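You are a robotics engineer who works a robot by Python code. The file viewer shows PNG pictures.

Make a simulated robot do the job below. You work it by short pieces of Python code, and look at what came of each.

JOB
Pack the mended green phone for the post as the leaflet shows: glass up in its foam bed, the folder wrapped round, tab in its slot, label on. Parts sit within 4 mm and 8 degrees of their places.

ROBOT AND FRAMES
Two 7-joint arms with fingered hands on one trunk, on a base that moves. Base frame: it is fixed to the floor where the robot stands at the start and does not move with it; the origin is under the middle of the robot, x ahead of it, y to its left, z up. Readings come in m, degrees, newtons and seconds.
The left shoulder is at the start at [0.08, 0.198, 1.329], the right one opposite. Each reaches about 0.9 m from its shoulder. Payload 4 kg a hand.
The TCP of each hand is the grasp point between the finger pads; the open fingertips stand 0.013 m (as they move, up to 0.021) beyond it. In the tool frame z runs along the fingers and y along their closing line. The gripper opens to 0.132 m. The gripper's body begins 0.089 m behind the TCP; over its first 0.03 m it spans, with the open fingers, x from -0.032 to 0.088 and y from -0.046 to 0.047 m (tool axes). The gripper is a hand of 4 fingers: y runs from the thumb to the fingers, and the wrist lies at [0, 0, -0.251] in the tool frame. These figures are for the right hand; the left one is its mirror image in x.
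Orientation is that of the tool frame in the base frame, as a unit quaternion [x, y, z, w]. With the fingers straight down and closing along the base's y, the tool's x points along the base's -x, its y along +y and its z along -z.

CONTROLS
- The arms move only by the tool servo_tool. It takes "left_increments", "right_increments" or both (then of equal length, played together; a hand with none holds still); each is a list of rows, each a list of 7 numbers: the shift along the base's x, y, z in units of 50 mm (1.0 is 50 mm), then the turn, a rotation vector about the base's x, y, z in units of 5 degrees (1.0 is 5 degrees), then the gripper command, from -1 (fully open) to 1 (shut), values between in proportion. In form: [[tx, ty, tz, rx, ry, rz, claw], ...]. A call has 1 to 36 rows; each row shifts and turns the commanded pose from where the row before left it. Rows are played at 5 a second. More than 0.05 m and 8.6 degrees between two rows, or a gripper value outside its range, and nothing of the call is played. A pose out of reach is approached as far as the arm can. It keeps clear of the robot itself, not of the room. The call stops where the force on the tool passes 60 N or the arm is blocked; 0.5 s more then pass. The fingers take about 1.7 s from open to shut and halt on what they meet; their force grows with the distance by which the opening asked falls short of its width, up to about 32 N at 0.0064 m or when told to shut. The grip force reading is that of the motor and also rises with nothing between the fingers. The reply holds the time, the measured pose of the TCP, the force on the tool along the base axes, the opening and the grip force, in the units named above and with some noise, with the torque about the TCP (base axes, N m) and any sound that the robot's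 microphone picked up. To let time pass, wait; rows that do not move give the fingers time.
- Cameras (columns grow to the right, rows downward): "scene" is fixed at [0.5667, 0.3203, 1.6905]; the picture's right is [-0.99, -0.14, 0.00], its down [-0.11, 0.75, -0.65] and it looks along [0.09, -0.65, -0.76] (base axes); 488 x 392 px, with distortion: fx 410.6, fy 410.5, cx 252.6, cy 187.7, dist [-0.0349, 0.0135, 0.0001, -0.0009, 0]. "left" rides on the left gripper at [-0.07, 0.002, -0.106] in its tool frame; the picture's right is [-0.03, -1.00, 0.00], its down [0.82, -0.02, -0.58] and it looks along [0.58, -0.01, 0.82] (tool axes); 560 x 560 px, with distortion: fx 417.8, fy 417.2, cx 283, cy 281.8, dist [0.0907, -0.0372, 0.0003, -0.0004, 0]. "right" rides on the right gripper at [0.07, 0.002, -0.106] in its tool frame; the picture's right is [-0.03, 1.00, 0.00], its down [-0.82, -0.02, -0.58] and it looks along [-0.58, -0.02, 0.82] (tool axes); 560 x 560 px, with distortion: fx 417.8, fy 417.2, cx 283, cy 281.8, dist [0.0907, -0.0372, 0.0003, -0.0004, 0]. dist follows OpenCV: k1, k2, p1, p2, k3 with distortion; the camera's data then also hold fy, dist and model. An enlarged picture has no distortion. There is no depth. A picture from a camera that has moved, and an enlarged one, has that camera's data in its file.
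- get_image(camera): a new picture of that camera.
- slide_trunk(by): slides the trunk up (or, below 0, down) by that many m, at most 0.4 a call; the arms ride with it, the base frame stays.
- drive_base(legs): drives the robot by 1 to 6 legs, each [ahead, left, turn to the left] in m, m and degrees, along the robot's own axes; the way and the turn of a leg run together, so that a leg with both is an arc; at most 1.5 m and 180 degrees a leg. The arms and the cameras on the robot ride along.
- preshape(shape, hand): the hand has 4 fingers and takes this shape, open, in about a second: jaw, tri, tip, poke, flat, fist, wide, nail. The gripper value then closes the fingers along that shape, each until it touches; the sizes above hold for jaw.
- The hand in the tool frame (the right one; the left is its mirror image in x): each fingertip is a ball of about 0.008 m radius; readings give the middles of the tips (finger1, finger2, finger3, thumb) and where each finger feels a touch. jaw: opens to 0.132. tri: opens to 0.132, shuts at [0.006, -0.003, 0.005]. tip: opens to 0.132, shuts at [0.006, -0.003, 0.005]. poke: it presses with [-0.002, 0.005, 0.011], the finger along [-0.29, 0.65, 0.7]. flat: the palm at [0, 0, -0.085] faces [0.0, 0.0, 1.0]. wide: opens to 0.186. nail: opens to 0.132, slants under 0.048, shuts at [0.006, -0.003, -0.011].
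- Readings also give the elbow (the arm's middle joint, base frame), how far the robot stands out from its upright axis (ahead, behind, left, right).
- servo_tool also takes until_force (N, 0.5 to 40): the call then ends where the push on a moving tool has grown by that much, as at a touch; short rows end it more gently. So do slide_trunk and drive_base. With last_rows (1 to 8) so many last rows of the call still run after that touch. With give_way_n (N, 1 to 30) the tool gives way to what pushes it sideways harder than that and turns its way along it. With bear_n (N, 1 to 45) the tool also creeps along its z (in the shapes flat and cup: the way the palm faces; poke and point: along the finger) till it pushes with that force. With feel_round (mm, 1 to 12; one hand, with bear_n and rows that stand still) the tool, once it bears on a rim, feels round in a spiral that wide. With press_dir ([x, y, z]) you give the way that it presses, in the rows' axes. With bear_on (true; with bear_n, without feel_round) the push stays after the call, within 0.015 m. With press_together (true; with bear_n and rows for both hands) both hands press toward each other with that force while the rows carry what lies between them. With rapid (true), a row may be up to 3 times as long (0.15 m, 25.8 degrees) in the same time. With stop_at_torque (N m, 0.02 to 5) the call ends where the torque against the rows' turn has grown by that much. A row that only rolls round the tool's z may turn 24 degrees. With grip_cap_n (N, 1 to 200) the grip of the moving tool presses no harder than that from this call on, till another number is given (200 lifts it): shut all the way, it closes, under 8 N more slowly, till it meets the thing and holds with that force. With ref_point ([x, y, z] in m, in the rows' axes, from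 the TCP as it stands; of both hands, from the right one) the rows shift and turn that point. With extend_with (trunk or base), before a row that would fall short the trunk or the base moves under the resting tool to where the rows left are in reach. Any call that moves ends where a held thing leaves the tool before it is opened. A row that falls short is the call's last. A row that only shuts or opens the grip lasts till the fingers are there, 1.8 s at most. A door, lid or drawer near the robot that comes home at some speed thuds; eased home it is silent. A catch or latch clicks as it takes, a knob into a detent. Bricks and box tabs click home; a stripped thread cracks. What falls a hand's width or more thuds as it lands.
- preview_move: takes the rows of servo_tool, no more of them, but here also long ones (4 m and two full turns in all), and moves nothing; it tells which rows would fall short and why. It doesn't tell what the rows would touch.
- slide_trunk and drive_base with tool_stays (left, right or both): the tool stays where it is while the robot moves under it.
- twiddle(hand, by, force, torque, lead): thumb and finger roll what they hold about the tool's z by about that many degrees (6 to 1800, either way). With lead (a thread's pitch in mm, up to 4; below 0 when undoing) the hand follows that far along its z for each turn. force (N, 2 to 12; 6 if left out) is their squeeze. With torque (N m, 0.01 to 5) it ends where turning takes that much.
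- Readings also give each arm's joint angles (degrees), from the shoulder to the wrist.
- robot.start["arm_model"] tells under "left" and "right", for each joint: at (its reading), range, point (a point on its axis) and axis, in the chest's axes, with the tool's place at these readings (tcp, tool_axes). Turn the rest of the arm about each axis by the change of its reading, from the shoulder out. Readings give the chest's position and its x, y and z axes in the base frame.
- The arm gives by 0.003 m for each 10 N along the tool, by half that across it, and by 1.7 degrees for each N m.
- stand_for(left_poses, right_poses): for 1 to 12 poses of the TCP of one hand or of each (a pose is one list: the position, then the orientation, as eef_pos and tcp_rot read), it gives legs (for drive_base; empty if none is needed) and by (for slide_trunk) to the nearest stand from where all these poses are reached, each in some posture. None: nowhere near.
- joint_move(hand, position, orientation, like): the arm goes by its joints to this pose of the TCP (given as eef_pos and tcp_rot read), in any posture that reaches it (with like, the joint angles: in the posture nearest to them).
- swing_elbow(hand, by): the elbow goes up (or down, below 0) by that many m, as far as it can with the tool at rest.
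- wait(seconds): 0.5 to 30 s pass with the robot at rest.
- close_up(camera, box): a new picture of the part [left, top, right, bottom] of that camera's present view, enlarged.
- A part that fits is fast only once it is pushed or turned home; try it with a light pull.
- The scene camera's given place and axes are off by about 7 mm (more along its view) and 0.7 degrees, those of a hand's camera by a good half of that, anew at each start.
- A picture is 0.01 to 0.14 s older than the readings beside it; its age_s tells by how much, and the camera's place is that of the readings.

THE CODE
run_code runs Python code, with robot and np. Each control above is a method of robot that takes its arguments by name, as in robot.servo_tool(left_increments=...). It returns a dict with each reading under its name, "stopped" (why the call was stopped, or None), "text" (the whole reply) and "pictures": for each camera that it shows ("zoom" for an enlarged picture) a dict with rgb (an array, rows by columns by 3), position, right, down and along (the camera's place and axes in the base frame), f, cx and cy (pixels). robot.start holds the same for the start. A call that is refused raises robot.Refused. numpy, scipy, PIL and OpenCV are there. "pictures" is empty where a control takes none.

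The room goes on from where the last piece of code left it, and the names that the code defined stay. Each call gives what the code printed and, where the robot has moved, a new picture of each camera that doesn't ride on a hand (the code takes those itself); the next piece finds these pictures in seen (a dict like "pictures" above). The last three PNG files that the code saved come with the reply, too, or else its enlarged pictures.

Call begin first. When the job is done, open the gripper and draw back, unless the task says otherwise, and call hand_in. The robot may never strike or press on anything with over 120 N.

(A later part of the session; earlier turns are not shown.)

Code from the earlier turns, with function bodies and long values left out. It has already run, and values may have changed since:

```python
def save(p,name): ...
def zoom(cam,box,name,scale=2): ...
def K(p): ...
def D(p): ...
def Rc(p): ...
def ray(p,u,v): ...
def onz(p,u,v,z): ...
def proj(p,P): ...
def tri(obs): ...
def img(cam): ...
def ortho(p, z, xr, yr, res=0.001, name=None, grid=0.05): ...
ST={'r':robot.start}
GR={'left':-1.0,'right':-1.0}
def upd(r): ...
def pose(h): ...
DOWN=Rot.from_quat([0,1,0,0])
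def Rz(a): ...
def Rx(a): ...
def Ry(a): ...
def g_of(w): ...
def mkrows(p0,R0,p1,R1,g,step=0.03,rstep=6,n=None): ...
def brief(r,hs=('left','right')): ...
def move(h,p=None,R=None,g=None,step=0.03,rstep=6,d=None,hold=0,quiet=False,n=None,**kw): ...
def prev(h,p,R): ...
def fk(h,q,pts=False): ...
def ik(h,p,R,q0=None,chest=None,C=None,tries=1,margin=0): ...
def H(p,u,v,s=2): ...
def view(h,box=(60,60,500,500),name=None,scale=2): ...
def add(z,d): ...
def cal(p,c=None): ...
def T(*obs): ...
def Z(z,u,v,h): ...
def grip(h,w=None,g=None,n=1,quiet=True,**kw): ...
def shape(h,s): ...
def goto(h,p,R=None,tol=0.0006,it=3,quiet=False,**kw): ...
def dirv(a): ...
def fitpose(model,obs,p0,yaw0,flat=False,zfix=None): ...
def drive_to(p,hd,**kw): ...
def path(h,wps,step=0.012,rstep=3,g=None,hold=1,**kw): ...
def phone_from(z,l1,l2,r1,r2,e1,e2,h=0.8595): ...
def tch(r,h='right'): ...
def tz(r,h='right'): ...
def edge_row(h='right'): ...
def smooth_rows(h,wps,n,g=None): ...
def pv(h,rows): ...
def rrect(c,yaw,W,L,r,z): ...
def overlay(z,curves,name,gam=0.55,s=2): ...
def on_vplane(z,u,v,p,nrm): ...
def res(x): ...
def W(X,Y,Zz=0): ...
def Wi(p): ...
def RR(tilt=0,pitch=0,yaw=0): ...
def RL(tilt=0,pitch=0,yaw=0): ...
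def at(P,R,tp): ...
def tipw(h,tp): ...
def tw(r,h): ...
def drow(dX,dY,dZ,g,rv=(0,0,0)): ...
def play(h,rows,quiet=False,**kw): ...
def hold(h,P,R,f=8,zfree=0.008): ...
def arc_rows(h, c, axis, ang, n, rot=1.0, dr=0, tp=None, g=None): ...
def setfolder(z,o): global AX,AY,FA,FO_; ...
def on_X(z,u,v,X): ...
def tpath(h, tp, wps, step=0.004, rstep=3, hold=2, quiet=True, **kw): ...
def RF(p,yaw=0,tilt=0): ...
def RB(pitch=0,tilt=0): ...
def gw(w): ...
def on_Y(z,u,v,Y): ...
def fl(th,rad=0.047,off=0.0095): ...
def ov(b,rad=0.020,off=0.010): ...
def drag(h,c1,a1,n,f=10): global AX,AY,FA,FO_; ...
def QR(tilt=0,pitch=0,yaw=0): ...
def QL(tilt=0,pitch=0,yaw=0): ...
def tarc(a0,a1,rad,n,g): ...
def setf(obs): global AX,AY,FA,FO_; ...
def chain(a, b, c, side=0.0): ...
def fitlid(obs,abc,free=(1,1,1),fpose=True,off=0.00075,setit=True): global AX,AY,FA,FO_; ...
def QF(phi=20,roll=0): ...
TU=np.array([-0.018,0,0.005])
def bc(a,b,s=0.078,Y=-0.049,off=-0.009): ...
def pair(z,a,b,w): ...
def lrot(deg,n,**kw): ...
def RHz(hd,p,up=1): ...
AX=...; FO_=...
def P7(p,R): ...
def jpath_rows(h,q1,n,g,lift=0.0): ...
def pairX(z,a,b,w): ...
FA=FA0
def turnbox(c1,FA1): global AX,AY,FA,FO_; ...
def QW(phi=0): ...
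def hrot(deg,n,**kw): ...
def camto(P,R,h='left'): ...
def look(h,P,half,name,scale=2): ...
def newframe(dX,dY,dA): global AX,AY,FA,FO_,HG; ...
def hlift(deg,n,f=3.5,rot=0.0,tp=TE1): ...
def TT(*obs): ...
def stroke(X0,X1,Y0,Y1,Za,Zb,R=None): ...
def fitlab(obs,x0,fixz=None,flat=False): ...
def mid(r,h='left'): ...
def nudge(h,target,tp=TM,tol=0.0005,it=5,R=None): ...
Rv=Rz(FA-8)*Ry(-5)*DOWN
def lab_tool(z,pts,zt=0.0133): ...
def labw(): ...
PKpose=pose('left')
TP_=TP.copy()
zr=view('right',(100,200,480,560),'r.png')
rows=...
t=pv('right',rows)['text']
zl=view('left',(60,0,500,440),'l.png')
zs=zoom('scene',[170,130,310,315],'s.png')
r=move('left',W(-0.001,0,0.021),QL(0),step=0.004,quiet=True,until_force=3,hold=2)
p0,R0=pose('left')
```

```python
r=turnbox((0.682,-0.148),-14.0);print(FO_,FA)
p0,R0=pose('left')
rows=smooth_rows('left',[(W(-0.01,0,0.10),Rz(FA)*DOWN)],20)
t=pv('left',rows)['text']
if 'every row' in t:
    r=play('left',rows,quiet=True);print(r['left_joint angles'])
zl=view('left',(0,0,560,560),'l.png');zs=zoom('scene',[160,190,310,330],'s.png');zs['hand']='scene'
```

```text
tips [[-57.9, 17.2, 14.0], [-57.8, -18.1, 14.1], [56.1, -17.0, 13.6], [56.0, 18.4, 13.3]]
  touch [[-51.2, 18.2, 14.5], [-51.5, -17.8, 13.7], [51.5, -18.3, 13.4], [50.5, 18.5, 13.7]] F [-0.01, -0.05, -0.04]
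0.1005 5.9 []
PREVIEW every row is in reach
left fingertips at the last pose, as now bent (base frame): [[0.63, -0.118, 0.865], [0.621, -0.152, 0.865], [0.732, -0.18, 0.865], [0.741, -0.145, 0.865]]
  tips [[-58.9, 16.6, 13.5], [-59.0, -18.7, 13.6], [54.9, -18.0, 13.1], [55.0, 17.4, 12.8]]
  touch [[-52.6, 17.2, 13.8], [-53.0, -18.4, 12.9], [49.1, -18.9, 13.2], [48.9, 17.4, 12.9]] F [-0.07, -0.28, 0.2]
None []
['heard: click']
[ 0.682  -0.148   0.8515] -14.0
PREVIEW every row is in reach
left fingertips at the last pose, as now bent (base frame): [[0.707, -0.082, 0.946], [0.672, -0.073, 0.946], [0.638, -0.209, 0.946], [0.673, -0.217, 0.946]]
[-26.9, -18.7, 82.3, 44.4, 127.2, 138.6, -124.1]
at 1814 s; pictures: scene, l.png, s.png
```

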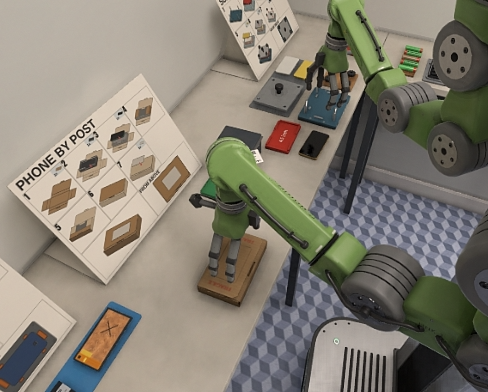

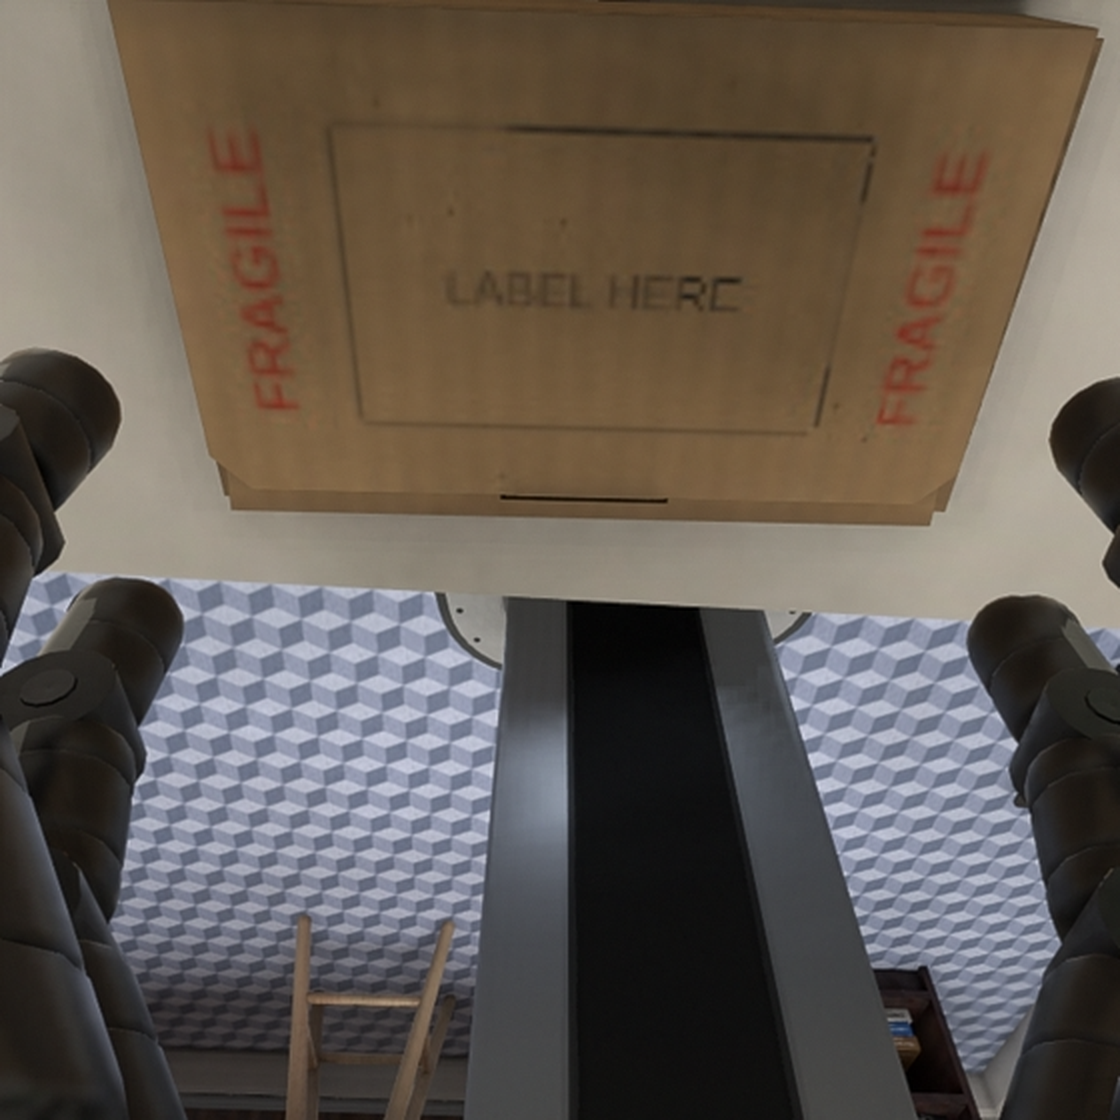

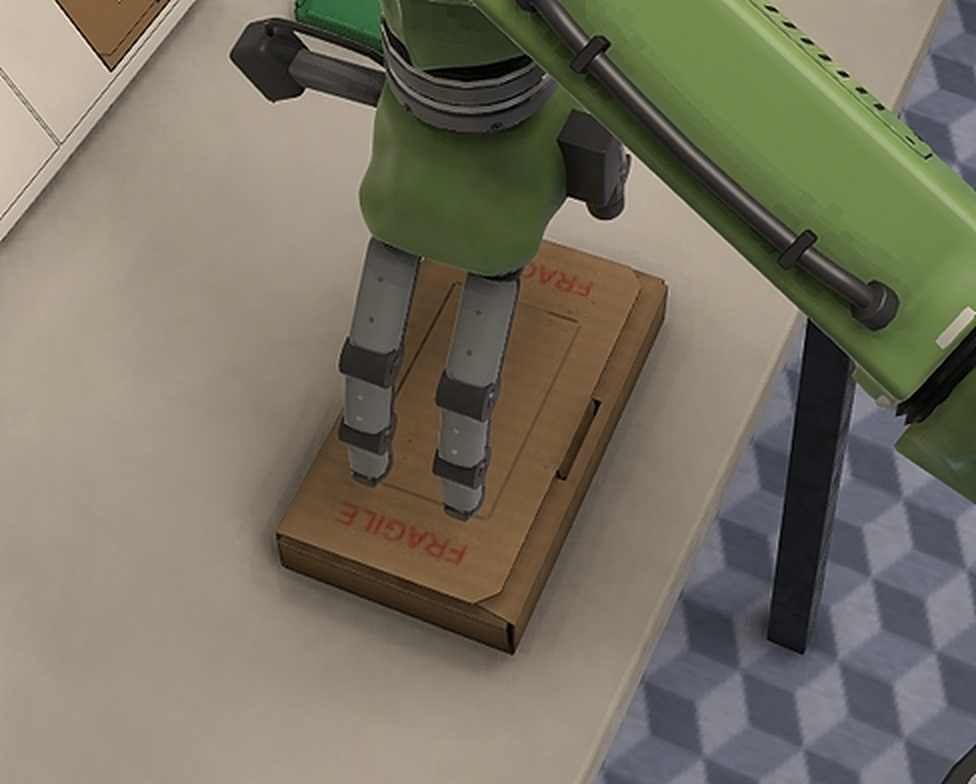

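```python
FR=[(331,126,0.0293),(873,139,0.0293),(817,433,0.0305),(362,422,0.0305)]
q=np.array([Wi(Z(zl,u,v,0.8515+h)) for u,v,h in FR]);print((q*1000).round(1),(q.mean(0)*1000).round(1))
dy=(q[0]+q[3]-q[1]-q[2])/2;print('yaw',np.degrees(np.arctan2(-dy[0],dy[1])))
r=move('left',d=[0,0,0.03],step=0.01,quiet=True)
r=grip('left',0.104,n=2)
r=drive_to((0.208,-0.168),-12,tool_stays='left')
pk,Rk=PKpose;print(pk,Rk.as_euler('zyx',degrees=True))
rows=smooth_rows('left',[(np.array([0.675,-0.29,0.995]),Rz(55)*DOWN),(pk+[0,0,0.04],Rk),(pk+[0,0,0.022],Rk)],36)
t=pv('left',rows)['text']
if 'every row' in t:
    r=play('left',rows,quiet=True);print(r['left_joint angles'])
    zl=view('left',(60,100,500,540),'l.png')
```

```text
[[ 31.6  46.2  29.3]
 [ 32.8 -49.8  29.3]
 [-24.6 -51.3  30.5]
 [-25.3  46.4  30.5]] [ 3.6 -2.2 29.9]
yaw 0.5681606586644304
t=1818.9 stop=None
 left p=[ 0.6725 -0.1452  0.9815] q=[ 0.121  0.993 -0.001 -0.002] F=[0.9, 0.0, 0.3] M=[-0.01, 0.02, 0.0] w=0.1019 gf=0.0
 right p=[ 0.425  -0.7445  0.989 ] q=[-0.245  0.969  0.009  0.042] F=[-0.7, -0.5, 0.1] M=[-0.02, 0.0, 0.0] w=0.0859 gf=0.0
[0.21, -0.1678, -12.2] [0.2099, -0.1677, 1.3457]
[ 0.6982 -0.437   0.9391] [  63.3427   -0.0374 -179.8423]
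PREVIEW every row is in reach
left fingertips at the last pose, as now bent (base frame): [[0.636, -0.448, 0.956], [0.652, -0.48, 0.956], [0.759, -0.427, 0.956], [0.743, -0.394, 0.956]]
[-38.4, 41.8, 17.6, 45.3, 131.3, 132.6, 28.4]
at 1827 s; pictures: scene, l.png
```

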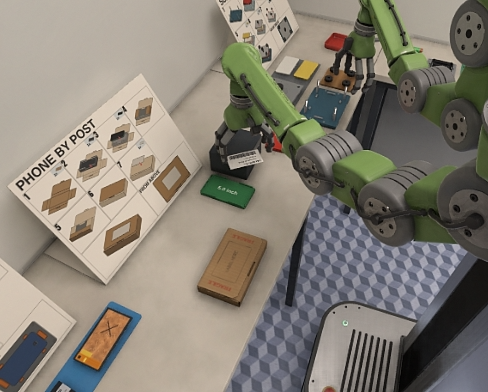

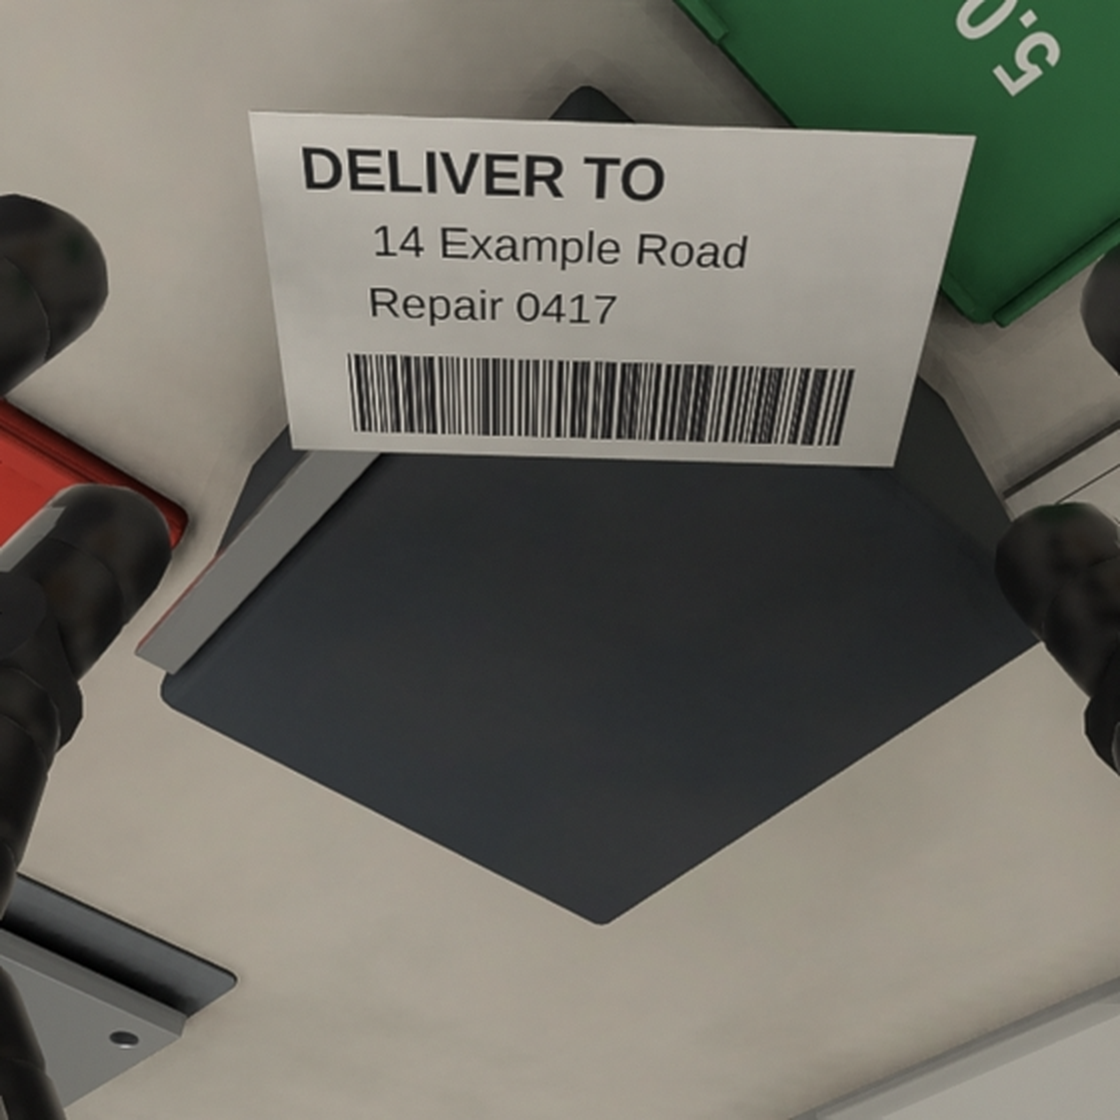

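```python
r=move('left',pk+[0,0,0.004],Rk,step=0.003,quiet=True,hold=1)
r=nudge('left',Wi(pk+[0,0,-0.0004]),tp=np.zeros(3),tol=0.0004,it=6);print(pose('left')[0]-pk,np.degrees((pose('left')[1]*Rk.inv()).as_rotvec()).round(2),r['left_mean force'])
zl=view('left',(60,100,500,540),'l.png')
```

```text
at [  85.5 -277.1   87.2] 3
[-0.0003 -0.0005 -0.0004] [-0.28 -0.23 -0.  ] [0.42, -0.04, 0.17]
at 1834 s; pictures: scene, l.png
```

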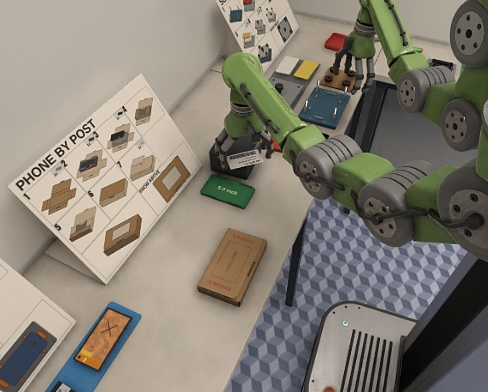

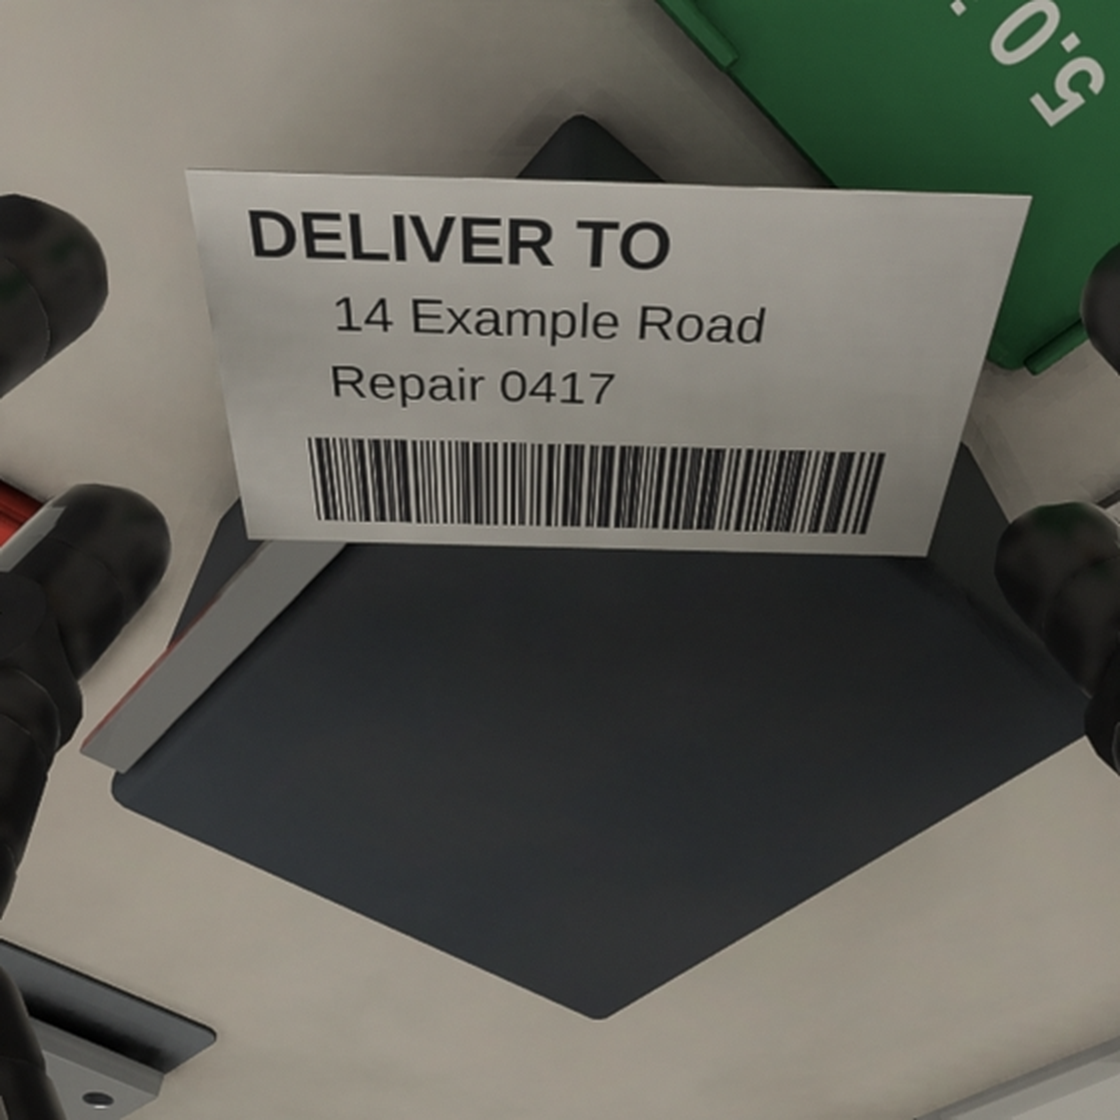

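```python
for ws in ((0.098,0.092,0.086,0.082,0.079,0.079),(0.076,0.073,0.070,0.070,0.070),(0.067,0.067,0.067)):
    r=play('left',[[0]*6+[g_of(w)] for w in ws],quiet=True,grip_cap_n=2);tch(r,'left');print(r['stopped'],r['left_mean force'],pose('left')[0]-pk)
    if r['left_grip_force']>1.2: break
zl=view('left',(60,100,500,540),'l.png')
```

```text
w 0.0786 gf 0.1 touch None tips [[-0.0181, 0.0472, 0.0057], [0.0176, 0.0478, 0.0053], [0.0175, -0.0472, 0.0054], [-0.0182, -0.0492, 0.0051]]
None [0.07, -0.01, 0.32] [-0.0003 -0.0005 -0.0004]
   w 0.0701 gf 1.6 touch [[-0.0168, 0.0428, 0.0135], [0.0201, 0.043, 0.0136], [0.0148, -0.0443, 0.0132], None] tips [[-0.0185, 0.0425, 0.0052], [0.0179, 0.0434, 0.0056], [0.0184, -0.0439, 0.0053], [-0.0181, -0.0433, 0.0051]]
None [-0.21, -0.16, 0.52] [-0.0004 -0.0006 -0.0002]
at 1838 s; pictures: scene, l.png
```

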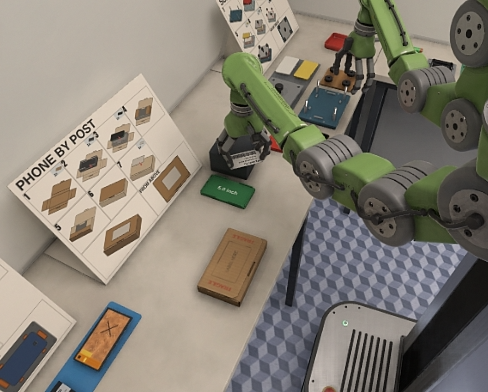

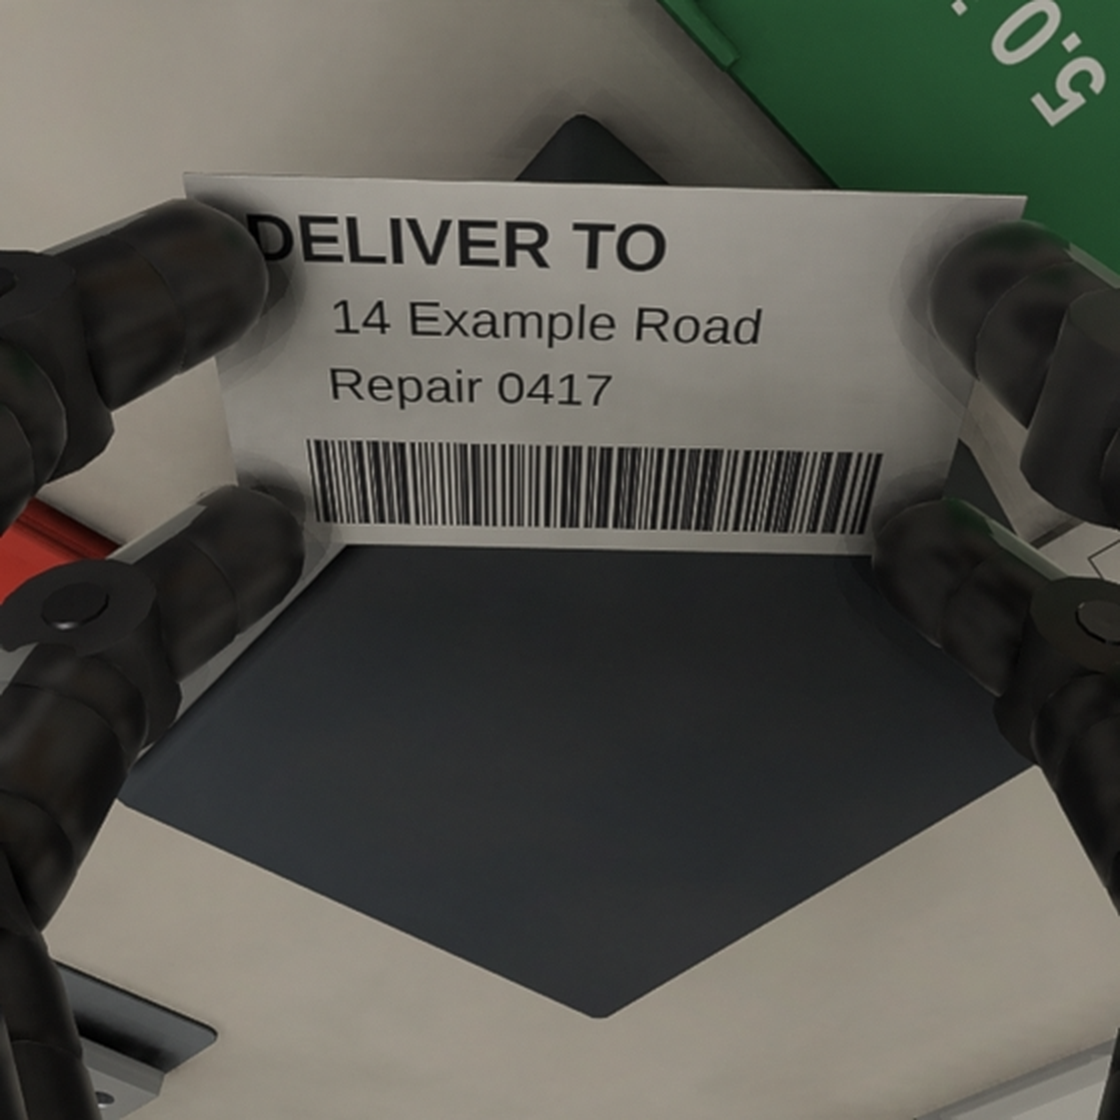

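```python
r=play('left',[[0,0,0.001/0.05,0,0,0,GR['left']]]*6+[[0]*6+[GR['left']]]*3,quiet=True);tch(r,'left');print(r['stopped'],pose('left')[0]-pk)
upd(robot.wait(seconds=2));tch(ST['r'],'left')
zl=view('left',(60,100,500,540),'l.png');zs=zoom('scene',[210,130,270,178],'s.png');zs['hand']='scene'
```

```text
w 0.0701 gf 1.6 touch [[-0.0152, 0.044, 0.0131], [0.02, 0.0442, 0.013], [0.0146, -0.0453, 0.0129], None] tips [[-0.0185, 0.0425, 0.0052], [0.0179, 0.0434, 0.0056], [0.0184, -0.0439, 0.0053], [-0.0181, -0.0433, 0.0051]]
None [-0.0002 -0.0009  0.0059]
   w 0.0701 gf 0.9 touch [[-0.0153, 0.0436, 0.0129], [0.0202, 0.0441, 0.0133], [0.0154, -0.0449, 0.0138], None] tips [[-0.0185, 0.0425, 0.0052], [0.0179, 0.0434, 0.0056], [0.0184, -0.0439, 0.0053], [-0.0181, -0.0433, 0.0051]]
at 1842 s; pictures: scene, l.png, s.png
```

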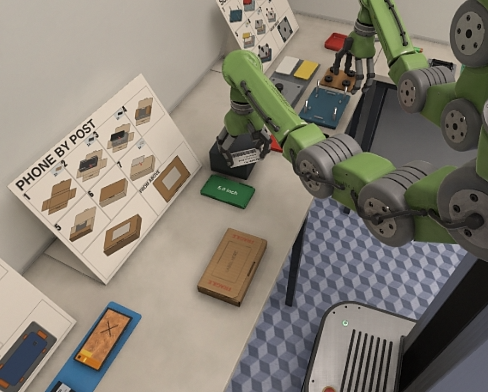

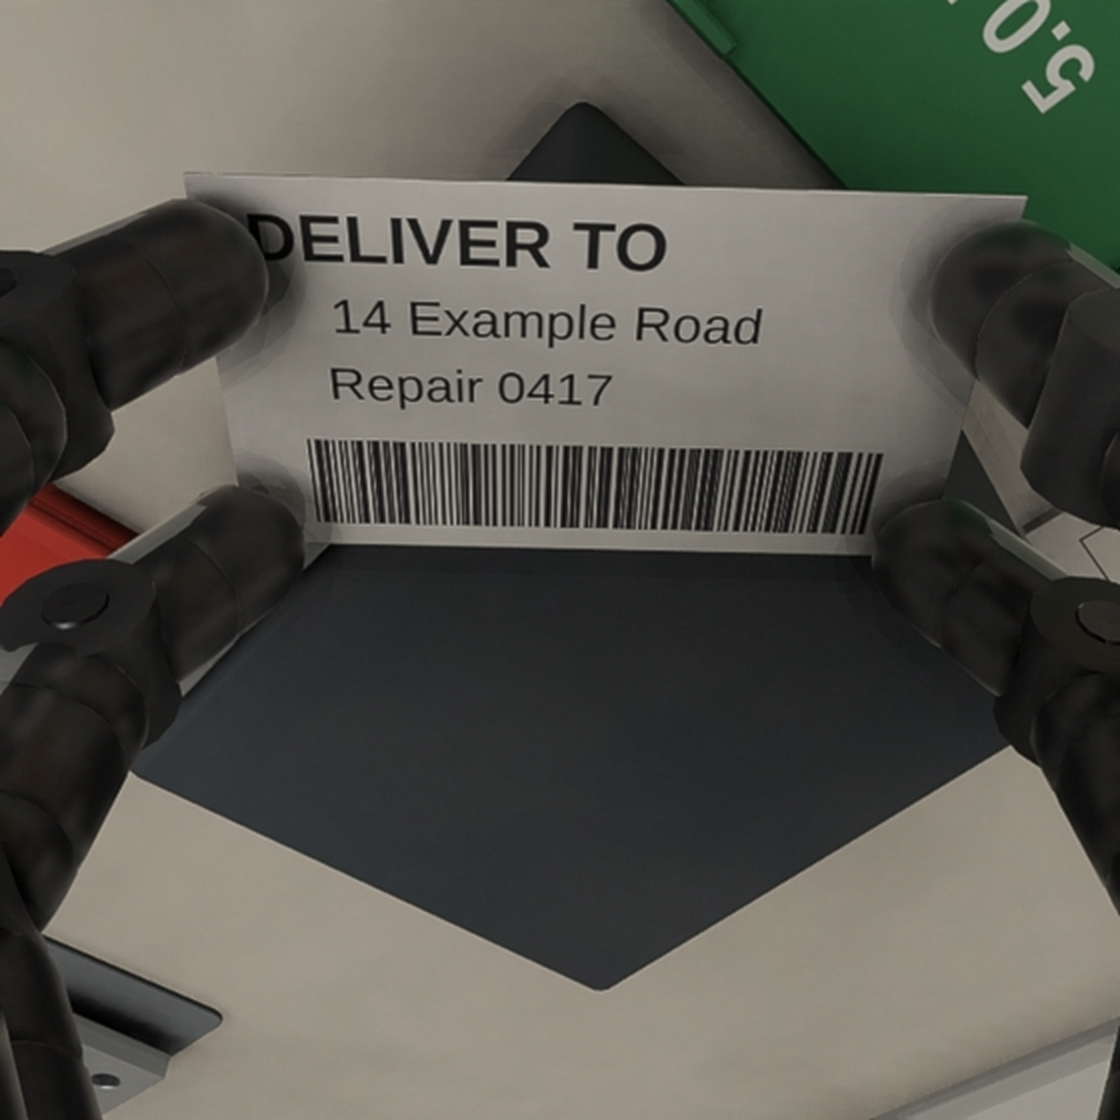

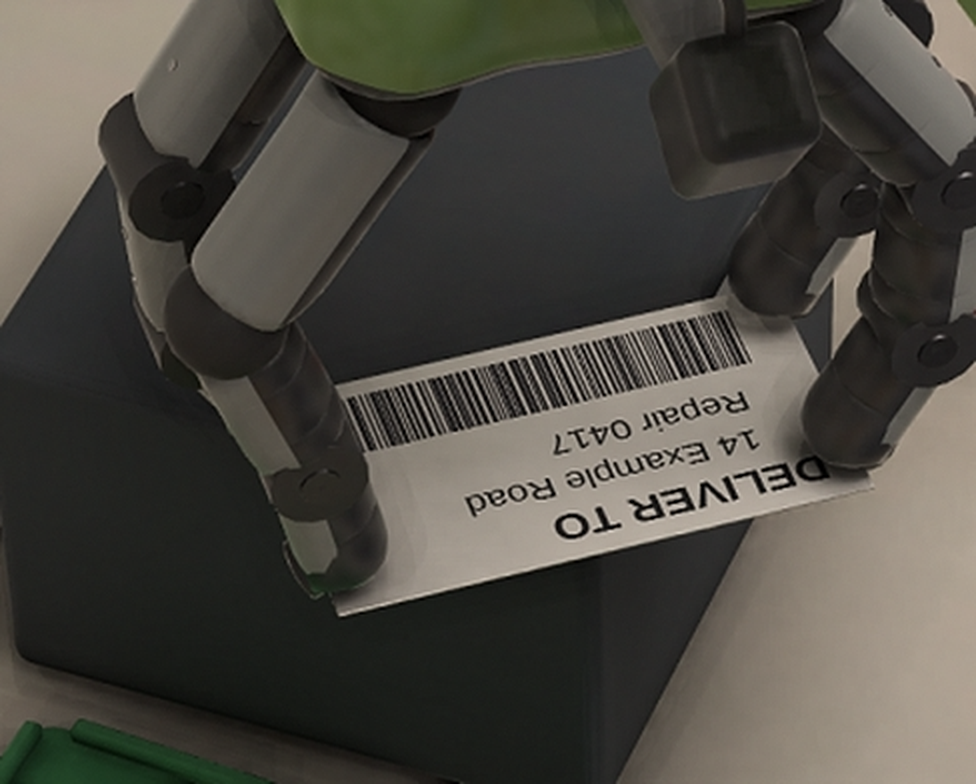

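```python
lt=lab_tool(zl,[(184,173),(1026,197),(600,551)]);print(lt)
TLab=np.array([(lt[0,0]+lt[1,0])/4000+lt[2,0]/2000,(lt[0,1]+lt[1,1])/2000,0.0133]);print(TLab)
p0,R0=pose('left')
RF=Rz(FA+0.5)*Ry(1.3)*DOWN
pm=np.array([0.68,-0.29,0.98]);Rm=Rz(52)*DOWN
rows=smooth_rows('left',[(p0+[0,0.002,0.02],R0),(pm,Rm)],28)
t=pv('left',rows)['text']
if 'every row' in t:
    r=play('left',rows,quiet=True);tch(r,'left')
    pf=at(W(0.0036,-0.0022,0.055),RF,TLab)
    rows=smooth_rows('left',[(pf+[0,-0.01,0.025],RF),(pf,RF)],32)
    t=pv('left',rows)['text']
    if 'every row' in t and not r['stopped']:
        r=play('left',rows+[[0]*6+[GR['left']]],quiet=True);tch(r,'left');print(r['left_joint angles'])
zl=view('left',(40,60,540,560),'l.png');zs=zoom('scene',[175,215,295,311],'s.png');zs['hand']='scene'
```

```text
[[-25.9  45.9]
 [-26.3 -42.2]
 [ 23.5   0.1]]
[-0.0013  0.0018  0.0133]
PREVIEW every row is in reach
left fingertips at the last pose, as now bent (base frame): [[0.657, -0.249, 0.975], [0.635, -0.277, 0.975], [0.703, -0.331, 0.975], [0.724, -0.302, 0.975]]
   w 0.0701 gf 1.2 touch [[-0.0149, 0.0438, 0.0124], [0.0199, 0.0442, 0.0132], [0.0145, -0.045, 0.0135], None] tips [[-0.0185, 0.0425, 0.0052], [0.0179, 0.0434, 0.0056], [0.0184, -0.0439, 0.0053], [-0.0181, -0.0433, 0.0051]]
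PREVIEW every row is in reach
left fingertips at the last pose, as now bent (base frame): [[0.712, -0.116, 0.914], [0.677, -0.108, 0.915], [0.656, -0.192, 0.915], [0.691, -0.2, 0.914]]
   w 0.0701 gf 1.6 touch [[-0.0149, 0.0437, 0.013], [0.0197, 0.0439, 0.0135], [0.0147, -0.0446, 0.0136], None] tips [[-0.0185, 0.0425, 0.0052], [0.0179, 0.0434, 0.0056], [0.0184, -0.0439, 0.0053], [-0.0181, -0.0433, 0.0051]]
[-12.4, -24.4, 80.9, 47.2, 131.9, 132.2, -127.5]
at 1855 s; pictures: scene, l.png, s.png
```

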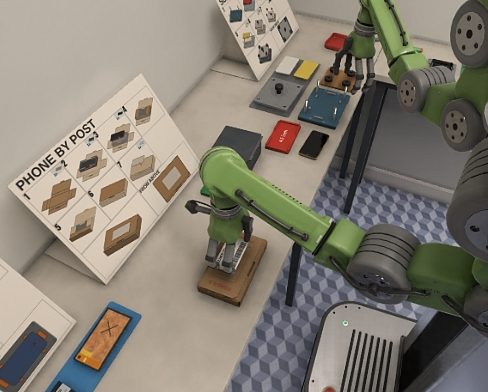

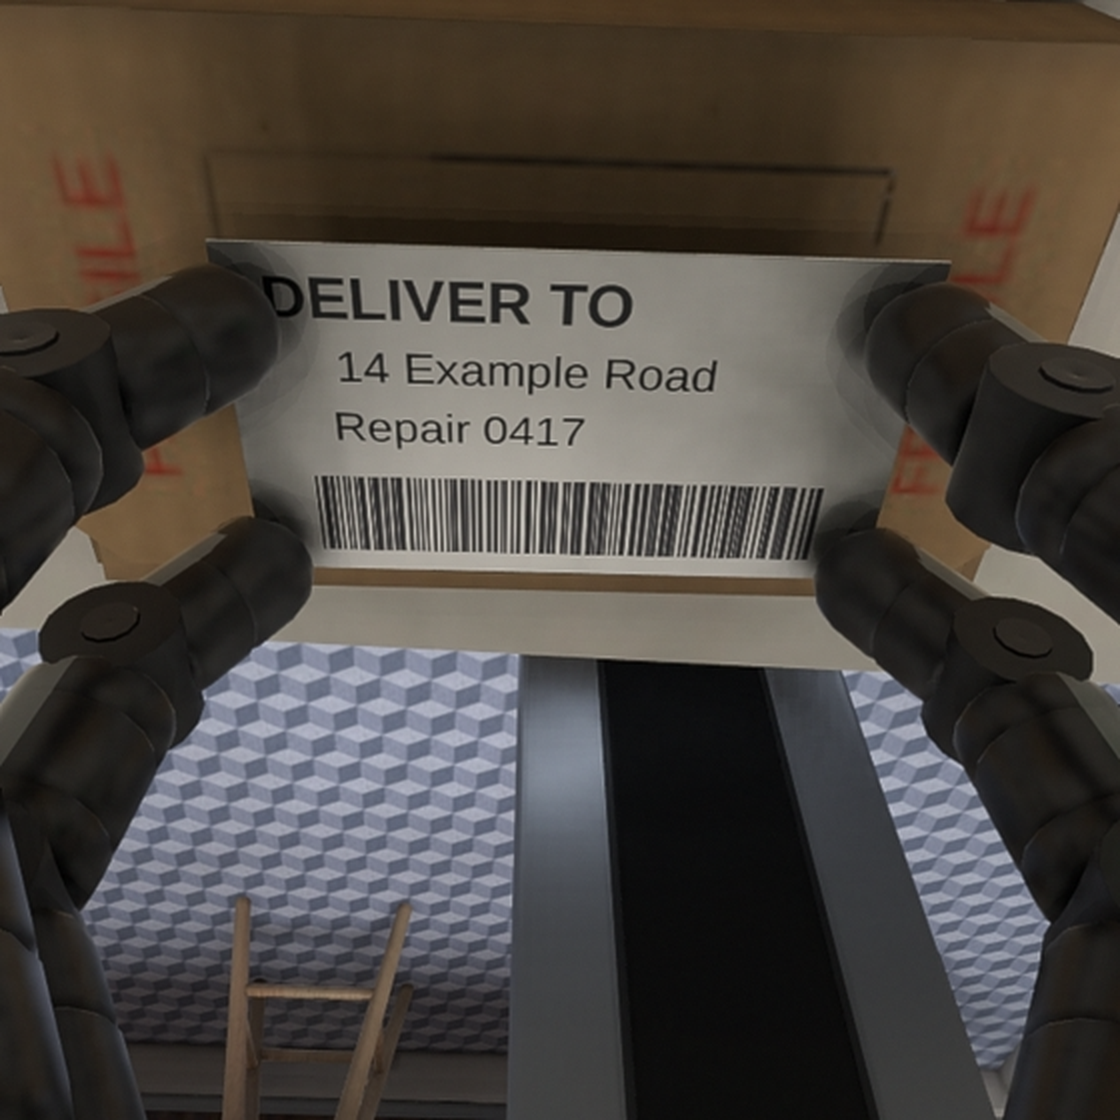

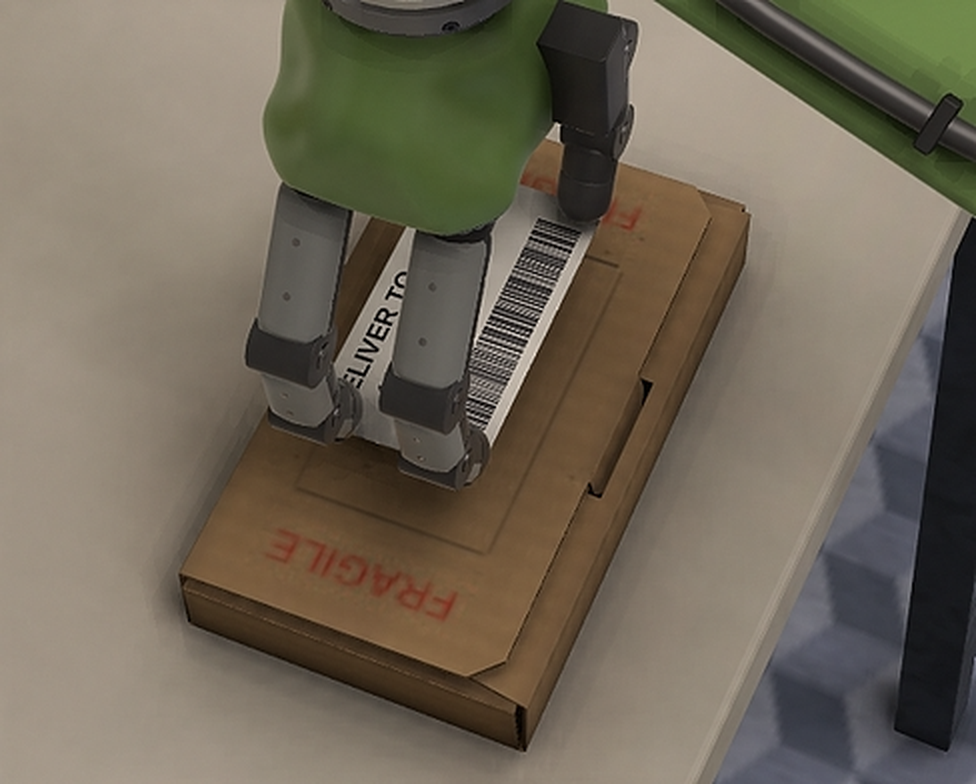

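```python
q=np.array([Wi(Z(zl,u,v,0.8515+0.0293)) for u,v in [(205,152),(891,172)]]);print((q*1000).round(1))
r=tpath('left',TLab,[((0.0036,-0.0022,0.039),RF)],step=0.002)
r=nudge('left',(0.0036,-0.0022,0.036),tp=TLab,tol=0.0008,it=3);print(np.degrees((pose('left')[1]*RF.inv()).as_rotvec()).round(2));tch(r,'left')
zl=view('left',(60,100,500,540),'l.png');zs=zoom('scene',[195,235,275,299],'s.png');zs['hand']='scene'
```

```text
[[ 31.7  46.7  29.3]
 [ 33.  -50.2  29.3]]
  tips [[21.6, 39.6, 45.1], [-14.9, 40.3, 45.5], [-15.0, -47.0, 46.0], [21.5, -46.2, 45.4]]
  touch [[17.7, 40.7, 38.3], [-17.4, 40.7, 38.3], [-12.1, -48.3, 39.1], None] F [0.52, -0.04, 0.19]
at [ 3.8 -3.4 36.7] 2
[-0.17 -0.13 -0.28]
   w 0.0701 gf 1.1 touch [[-0.015, 0.0437, 0.0132], [0.0199, 0.0437, 0.0137], [0.0144, -0.0449, 0.0136], None] tips [[-0.0185, 0.0425, 0.0052], [0.0179, 0.0434, 0.0056], [0.0184, -0.0439, 0.0053], [-0.0181, -0.0433, 0.0051]]
at 1862 s; pictures: scene, l.png, s.png
```

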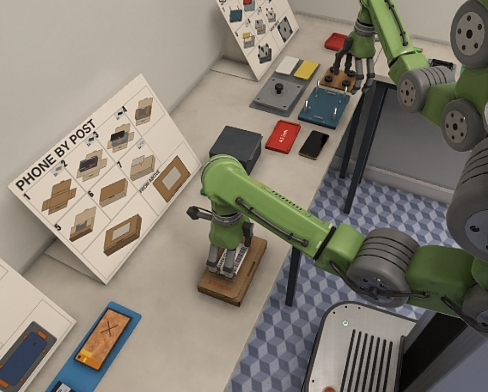

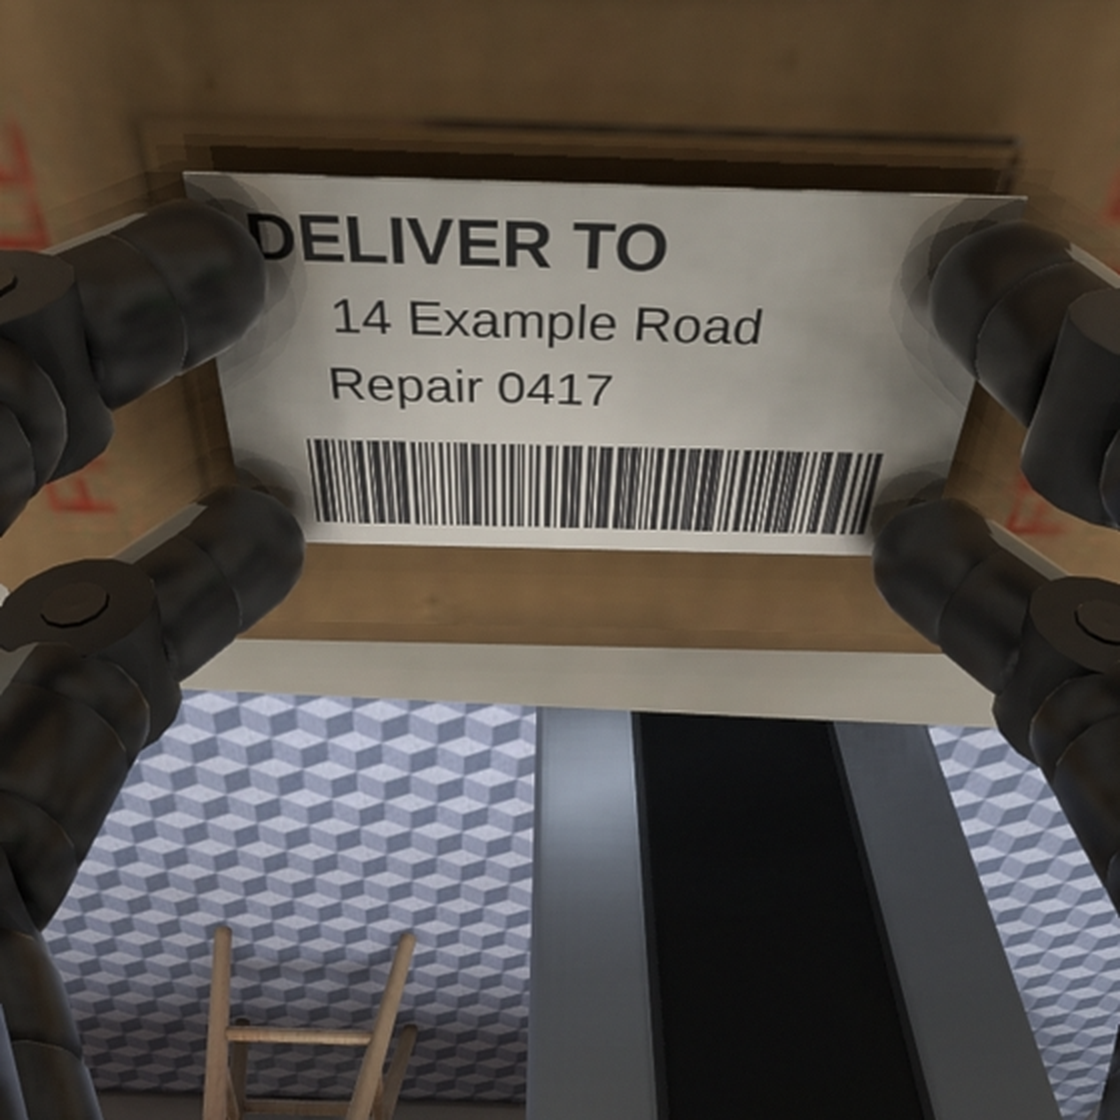

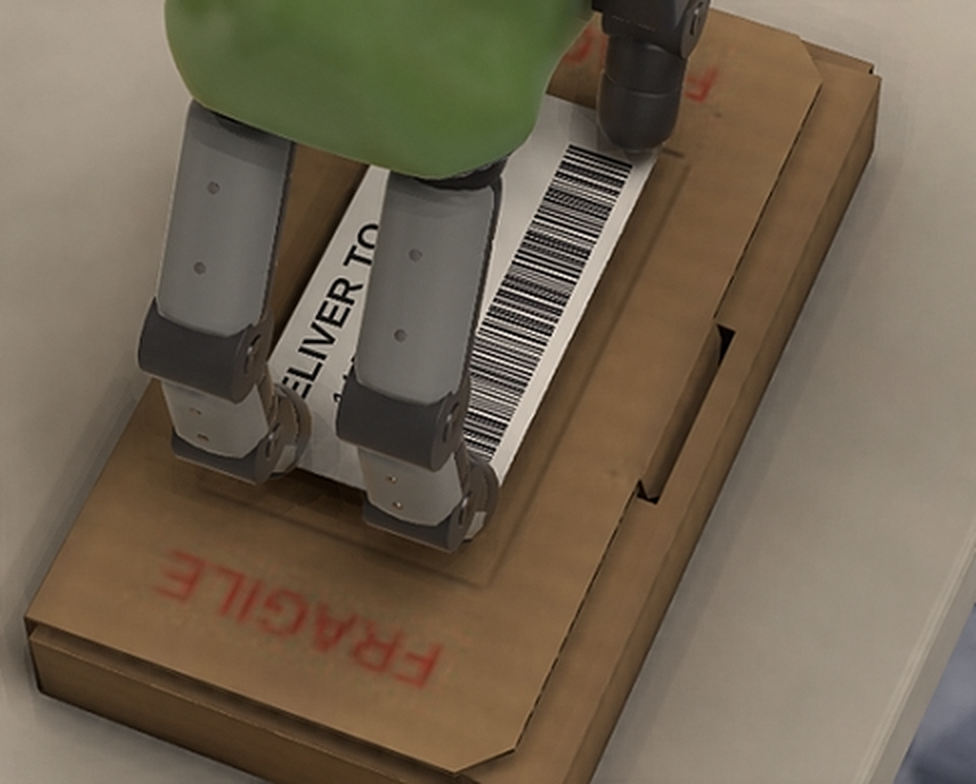

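```python
def offs(fr,lb,hl):
    f=np.array([Wi(Z(zl,u,v,0.8515+0.0293)) for u,v in fr])*1000;l=np.array([Wi(Z(zl,u,v,0.8515+hl)) for u,v in lb])*1000
    yaw=lambda q:np.degrees(np.arctan2(-(q[0,0]-q[1,0]),q[0,1]-q[1,1]))
    print('frame',f.round(1).tolist(),'label',l.round(1).tolist(),'dX',(l[:,0].mean()-f[:,0].mean()).round(1),'dY',(l[:,1].mean()-f[:,1].mean()).round(1),'yaw',round(yaw(f),2),round(yaw(l),2))
offs([(137,119),(1016,141)],[(184,172),(1026,197)],0.0362)
offs([(137,119),(1016,141)],[(184,172),(1026,197)],0.0342)
r=nudge('left',(0.0038,-0.0015,0.0335),tp=TLab,tol=0.0005,it=4);tch(r,'left');print(r['left_mean force'])
zl=view('left',(60,100,500,540),'l.png')
```

```text
frame [[31.1, 47.0, 29.3], [32.4, -49.2, 29.3]] label [[28.1, 40.6, 36.2], [28.8, -49.0, 36.2]] dX -3.3 dY -3.1 yaw 0.76 0.43
frame [[31.1, 47.0, 29.3], [32.4, -49.2, 29.3]] label [[27.3, 41.3, 34.2], [28.0, -49.9, 34.2]] dX -4.1 dY -3.3 yaw 0.76 0.43
at [ 3.5 -1.6 33.6] 2
   w 0.0701 gf 1.3 touch [[-0.0147, 0.044, 0.0129], [0.0199, 0.0439, 0.0128], [0.0152, -0.0447, 0.0132], None] tips [[-0.0185, 0.0425, 0.0052], [0.0179, 0.0434, 0.0056], [0.0184, -0.0439, 0.0053], [-0.0181, -0.0433, 0.0051]]
[0.24, 0.04, -0.01]
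at 1866 s; pictures: scene, l.png
```

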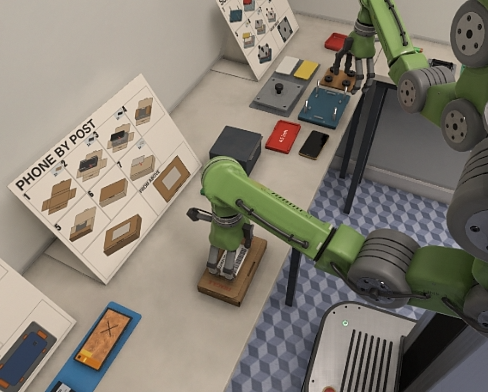

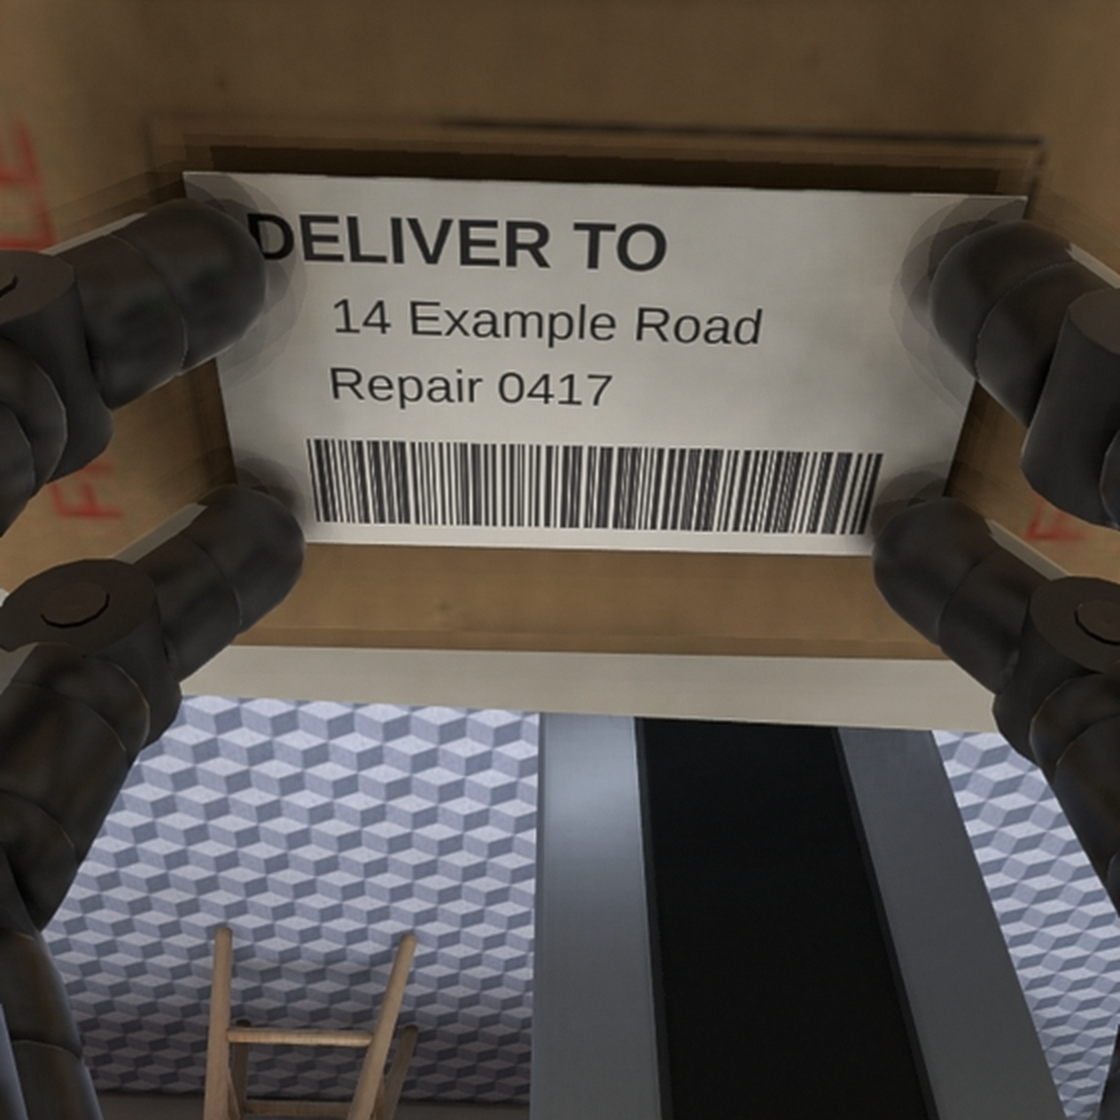

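```python
offs([(147,119),(1042,142)],[(184,172),(1026,197)],0.0331)
r=nudge('left',(0.0037,-0.0004,0.0335),tp=TLab,tol=0.0004,it=3)
r=play('left',[[0,0,-0.0004/0.05,0,0,0,GR['left']]]*9,quiet=True,until_force=0.8);print(r['stopped'])
r=upd(robot.wait(seconds=1));print((Wi(labw())*1000).round(1),r['left_mean force'],[l for l in r['text'].split('\n') if 'heard' in l]);tch(r,'left')
zl=view('left',(60,100,500,540),'l.png');zs=zoom('scene',[195,235,275,299],'s.png');zs['hand']='scene'
```

```text
frame [[31.2, 44.9, 29.3], [32.5, -49.9, 29.3]] label [[27.1, 40.7, 33.1], [27.8, -48.2, 33.1]] dX -4.4 dY -1.3 yaw 0.75 0.46
at [ 3.9 -0.2 32.7] 2
t=1871.3 stop=stopped in row 8 (left hand): the force on the tool changed by as much as was asked; the commanded pose now lies on the row's line, as far along as the tool got
 left p=[ 0.683  -0.1496  0.8956] q=[ 0.12   0.993  0.    -0.01 ] F=[0.6, 0.1, 0.6] M=[0.02, 0.02, 0.0] w=0.0701 gf=1.5
  # left_touch: [[-0.0151, 0.0439, 0.013], [0.0214, 0.0443, 0.0143], [0.0167, -0.0454, 0.0124], -] | left joints allow a turn about the tool's z of: [50.0, -320.0] | stopped in row 8 (left hand): the force on the tool changed by as much as was asked; the commanded pose now lies on the row's line, as far along as the tool got
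stopped in row 8 (left hand): the force on the tool changed by as much as was asked; the commanded pose now lies on the row's line, as far along as the tool got
[ 2.3  0.5 30.8] [0.23, -0.07, 1.04] []
   w 0.0701 gf 1.5 touch [[-0.0156, 0.0438, 0.0135], [0.0206, 0.0444, 0.0137], [0.0165, -0.045, 0.0131], None] tips [[-0.0185, 0.0425, 0.0052], [0.0179, 0.0434, 0.0056], [0.0184, -0.0439, 0.0053], [-0.0181, -0.0433, 0.0051]]
at 1873 s; pictures: scene, l.png, s.png
```

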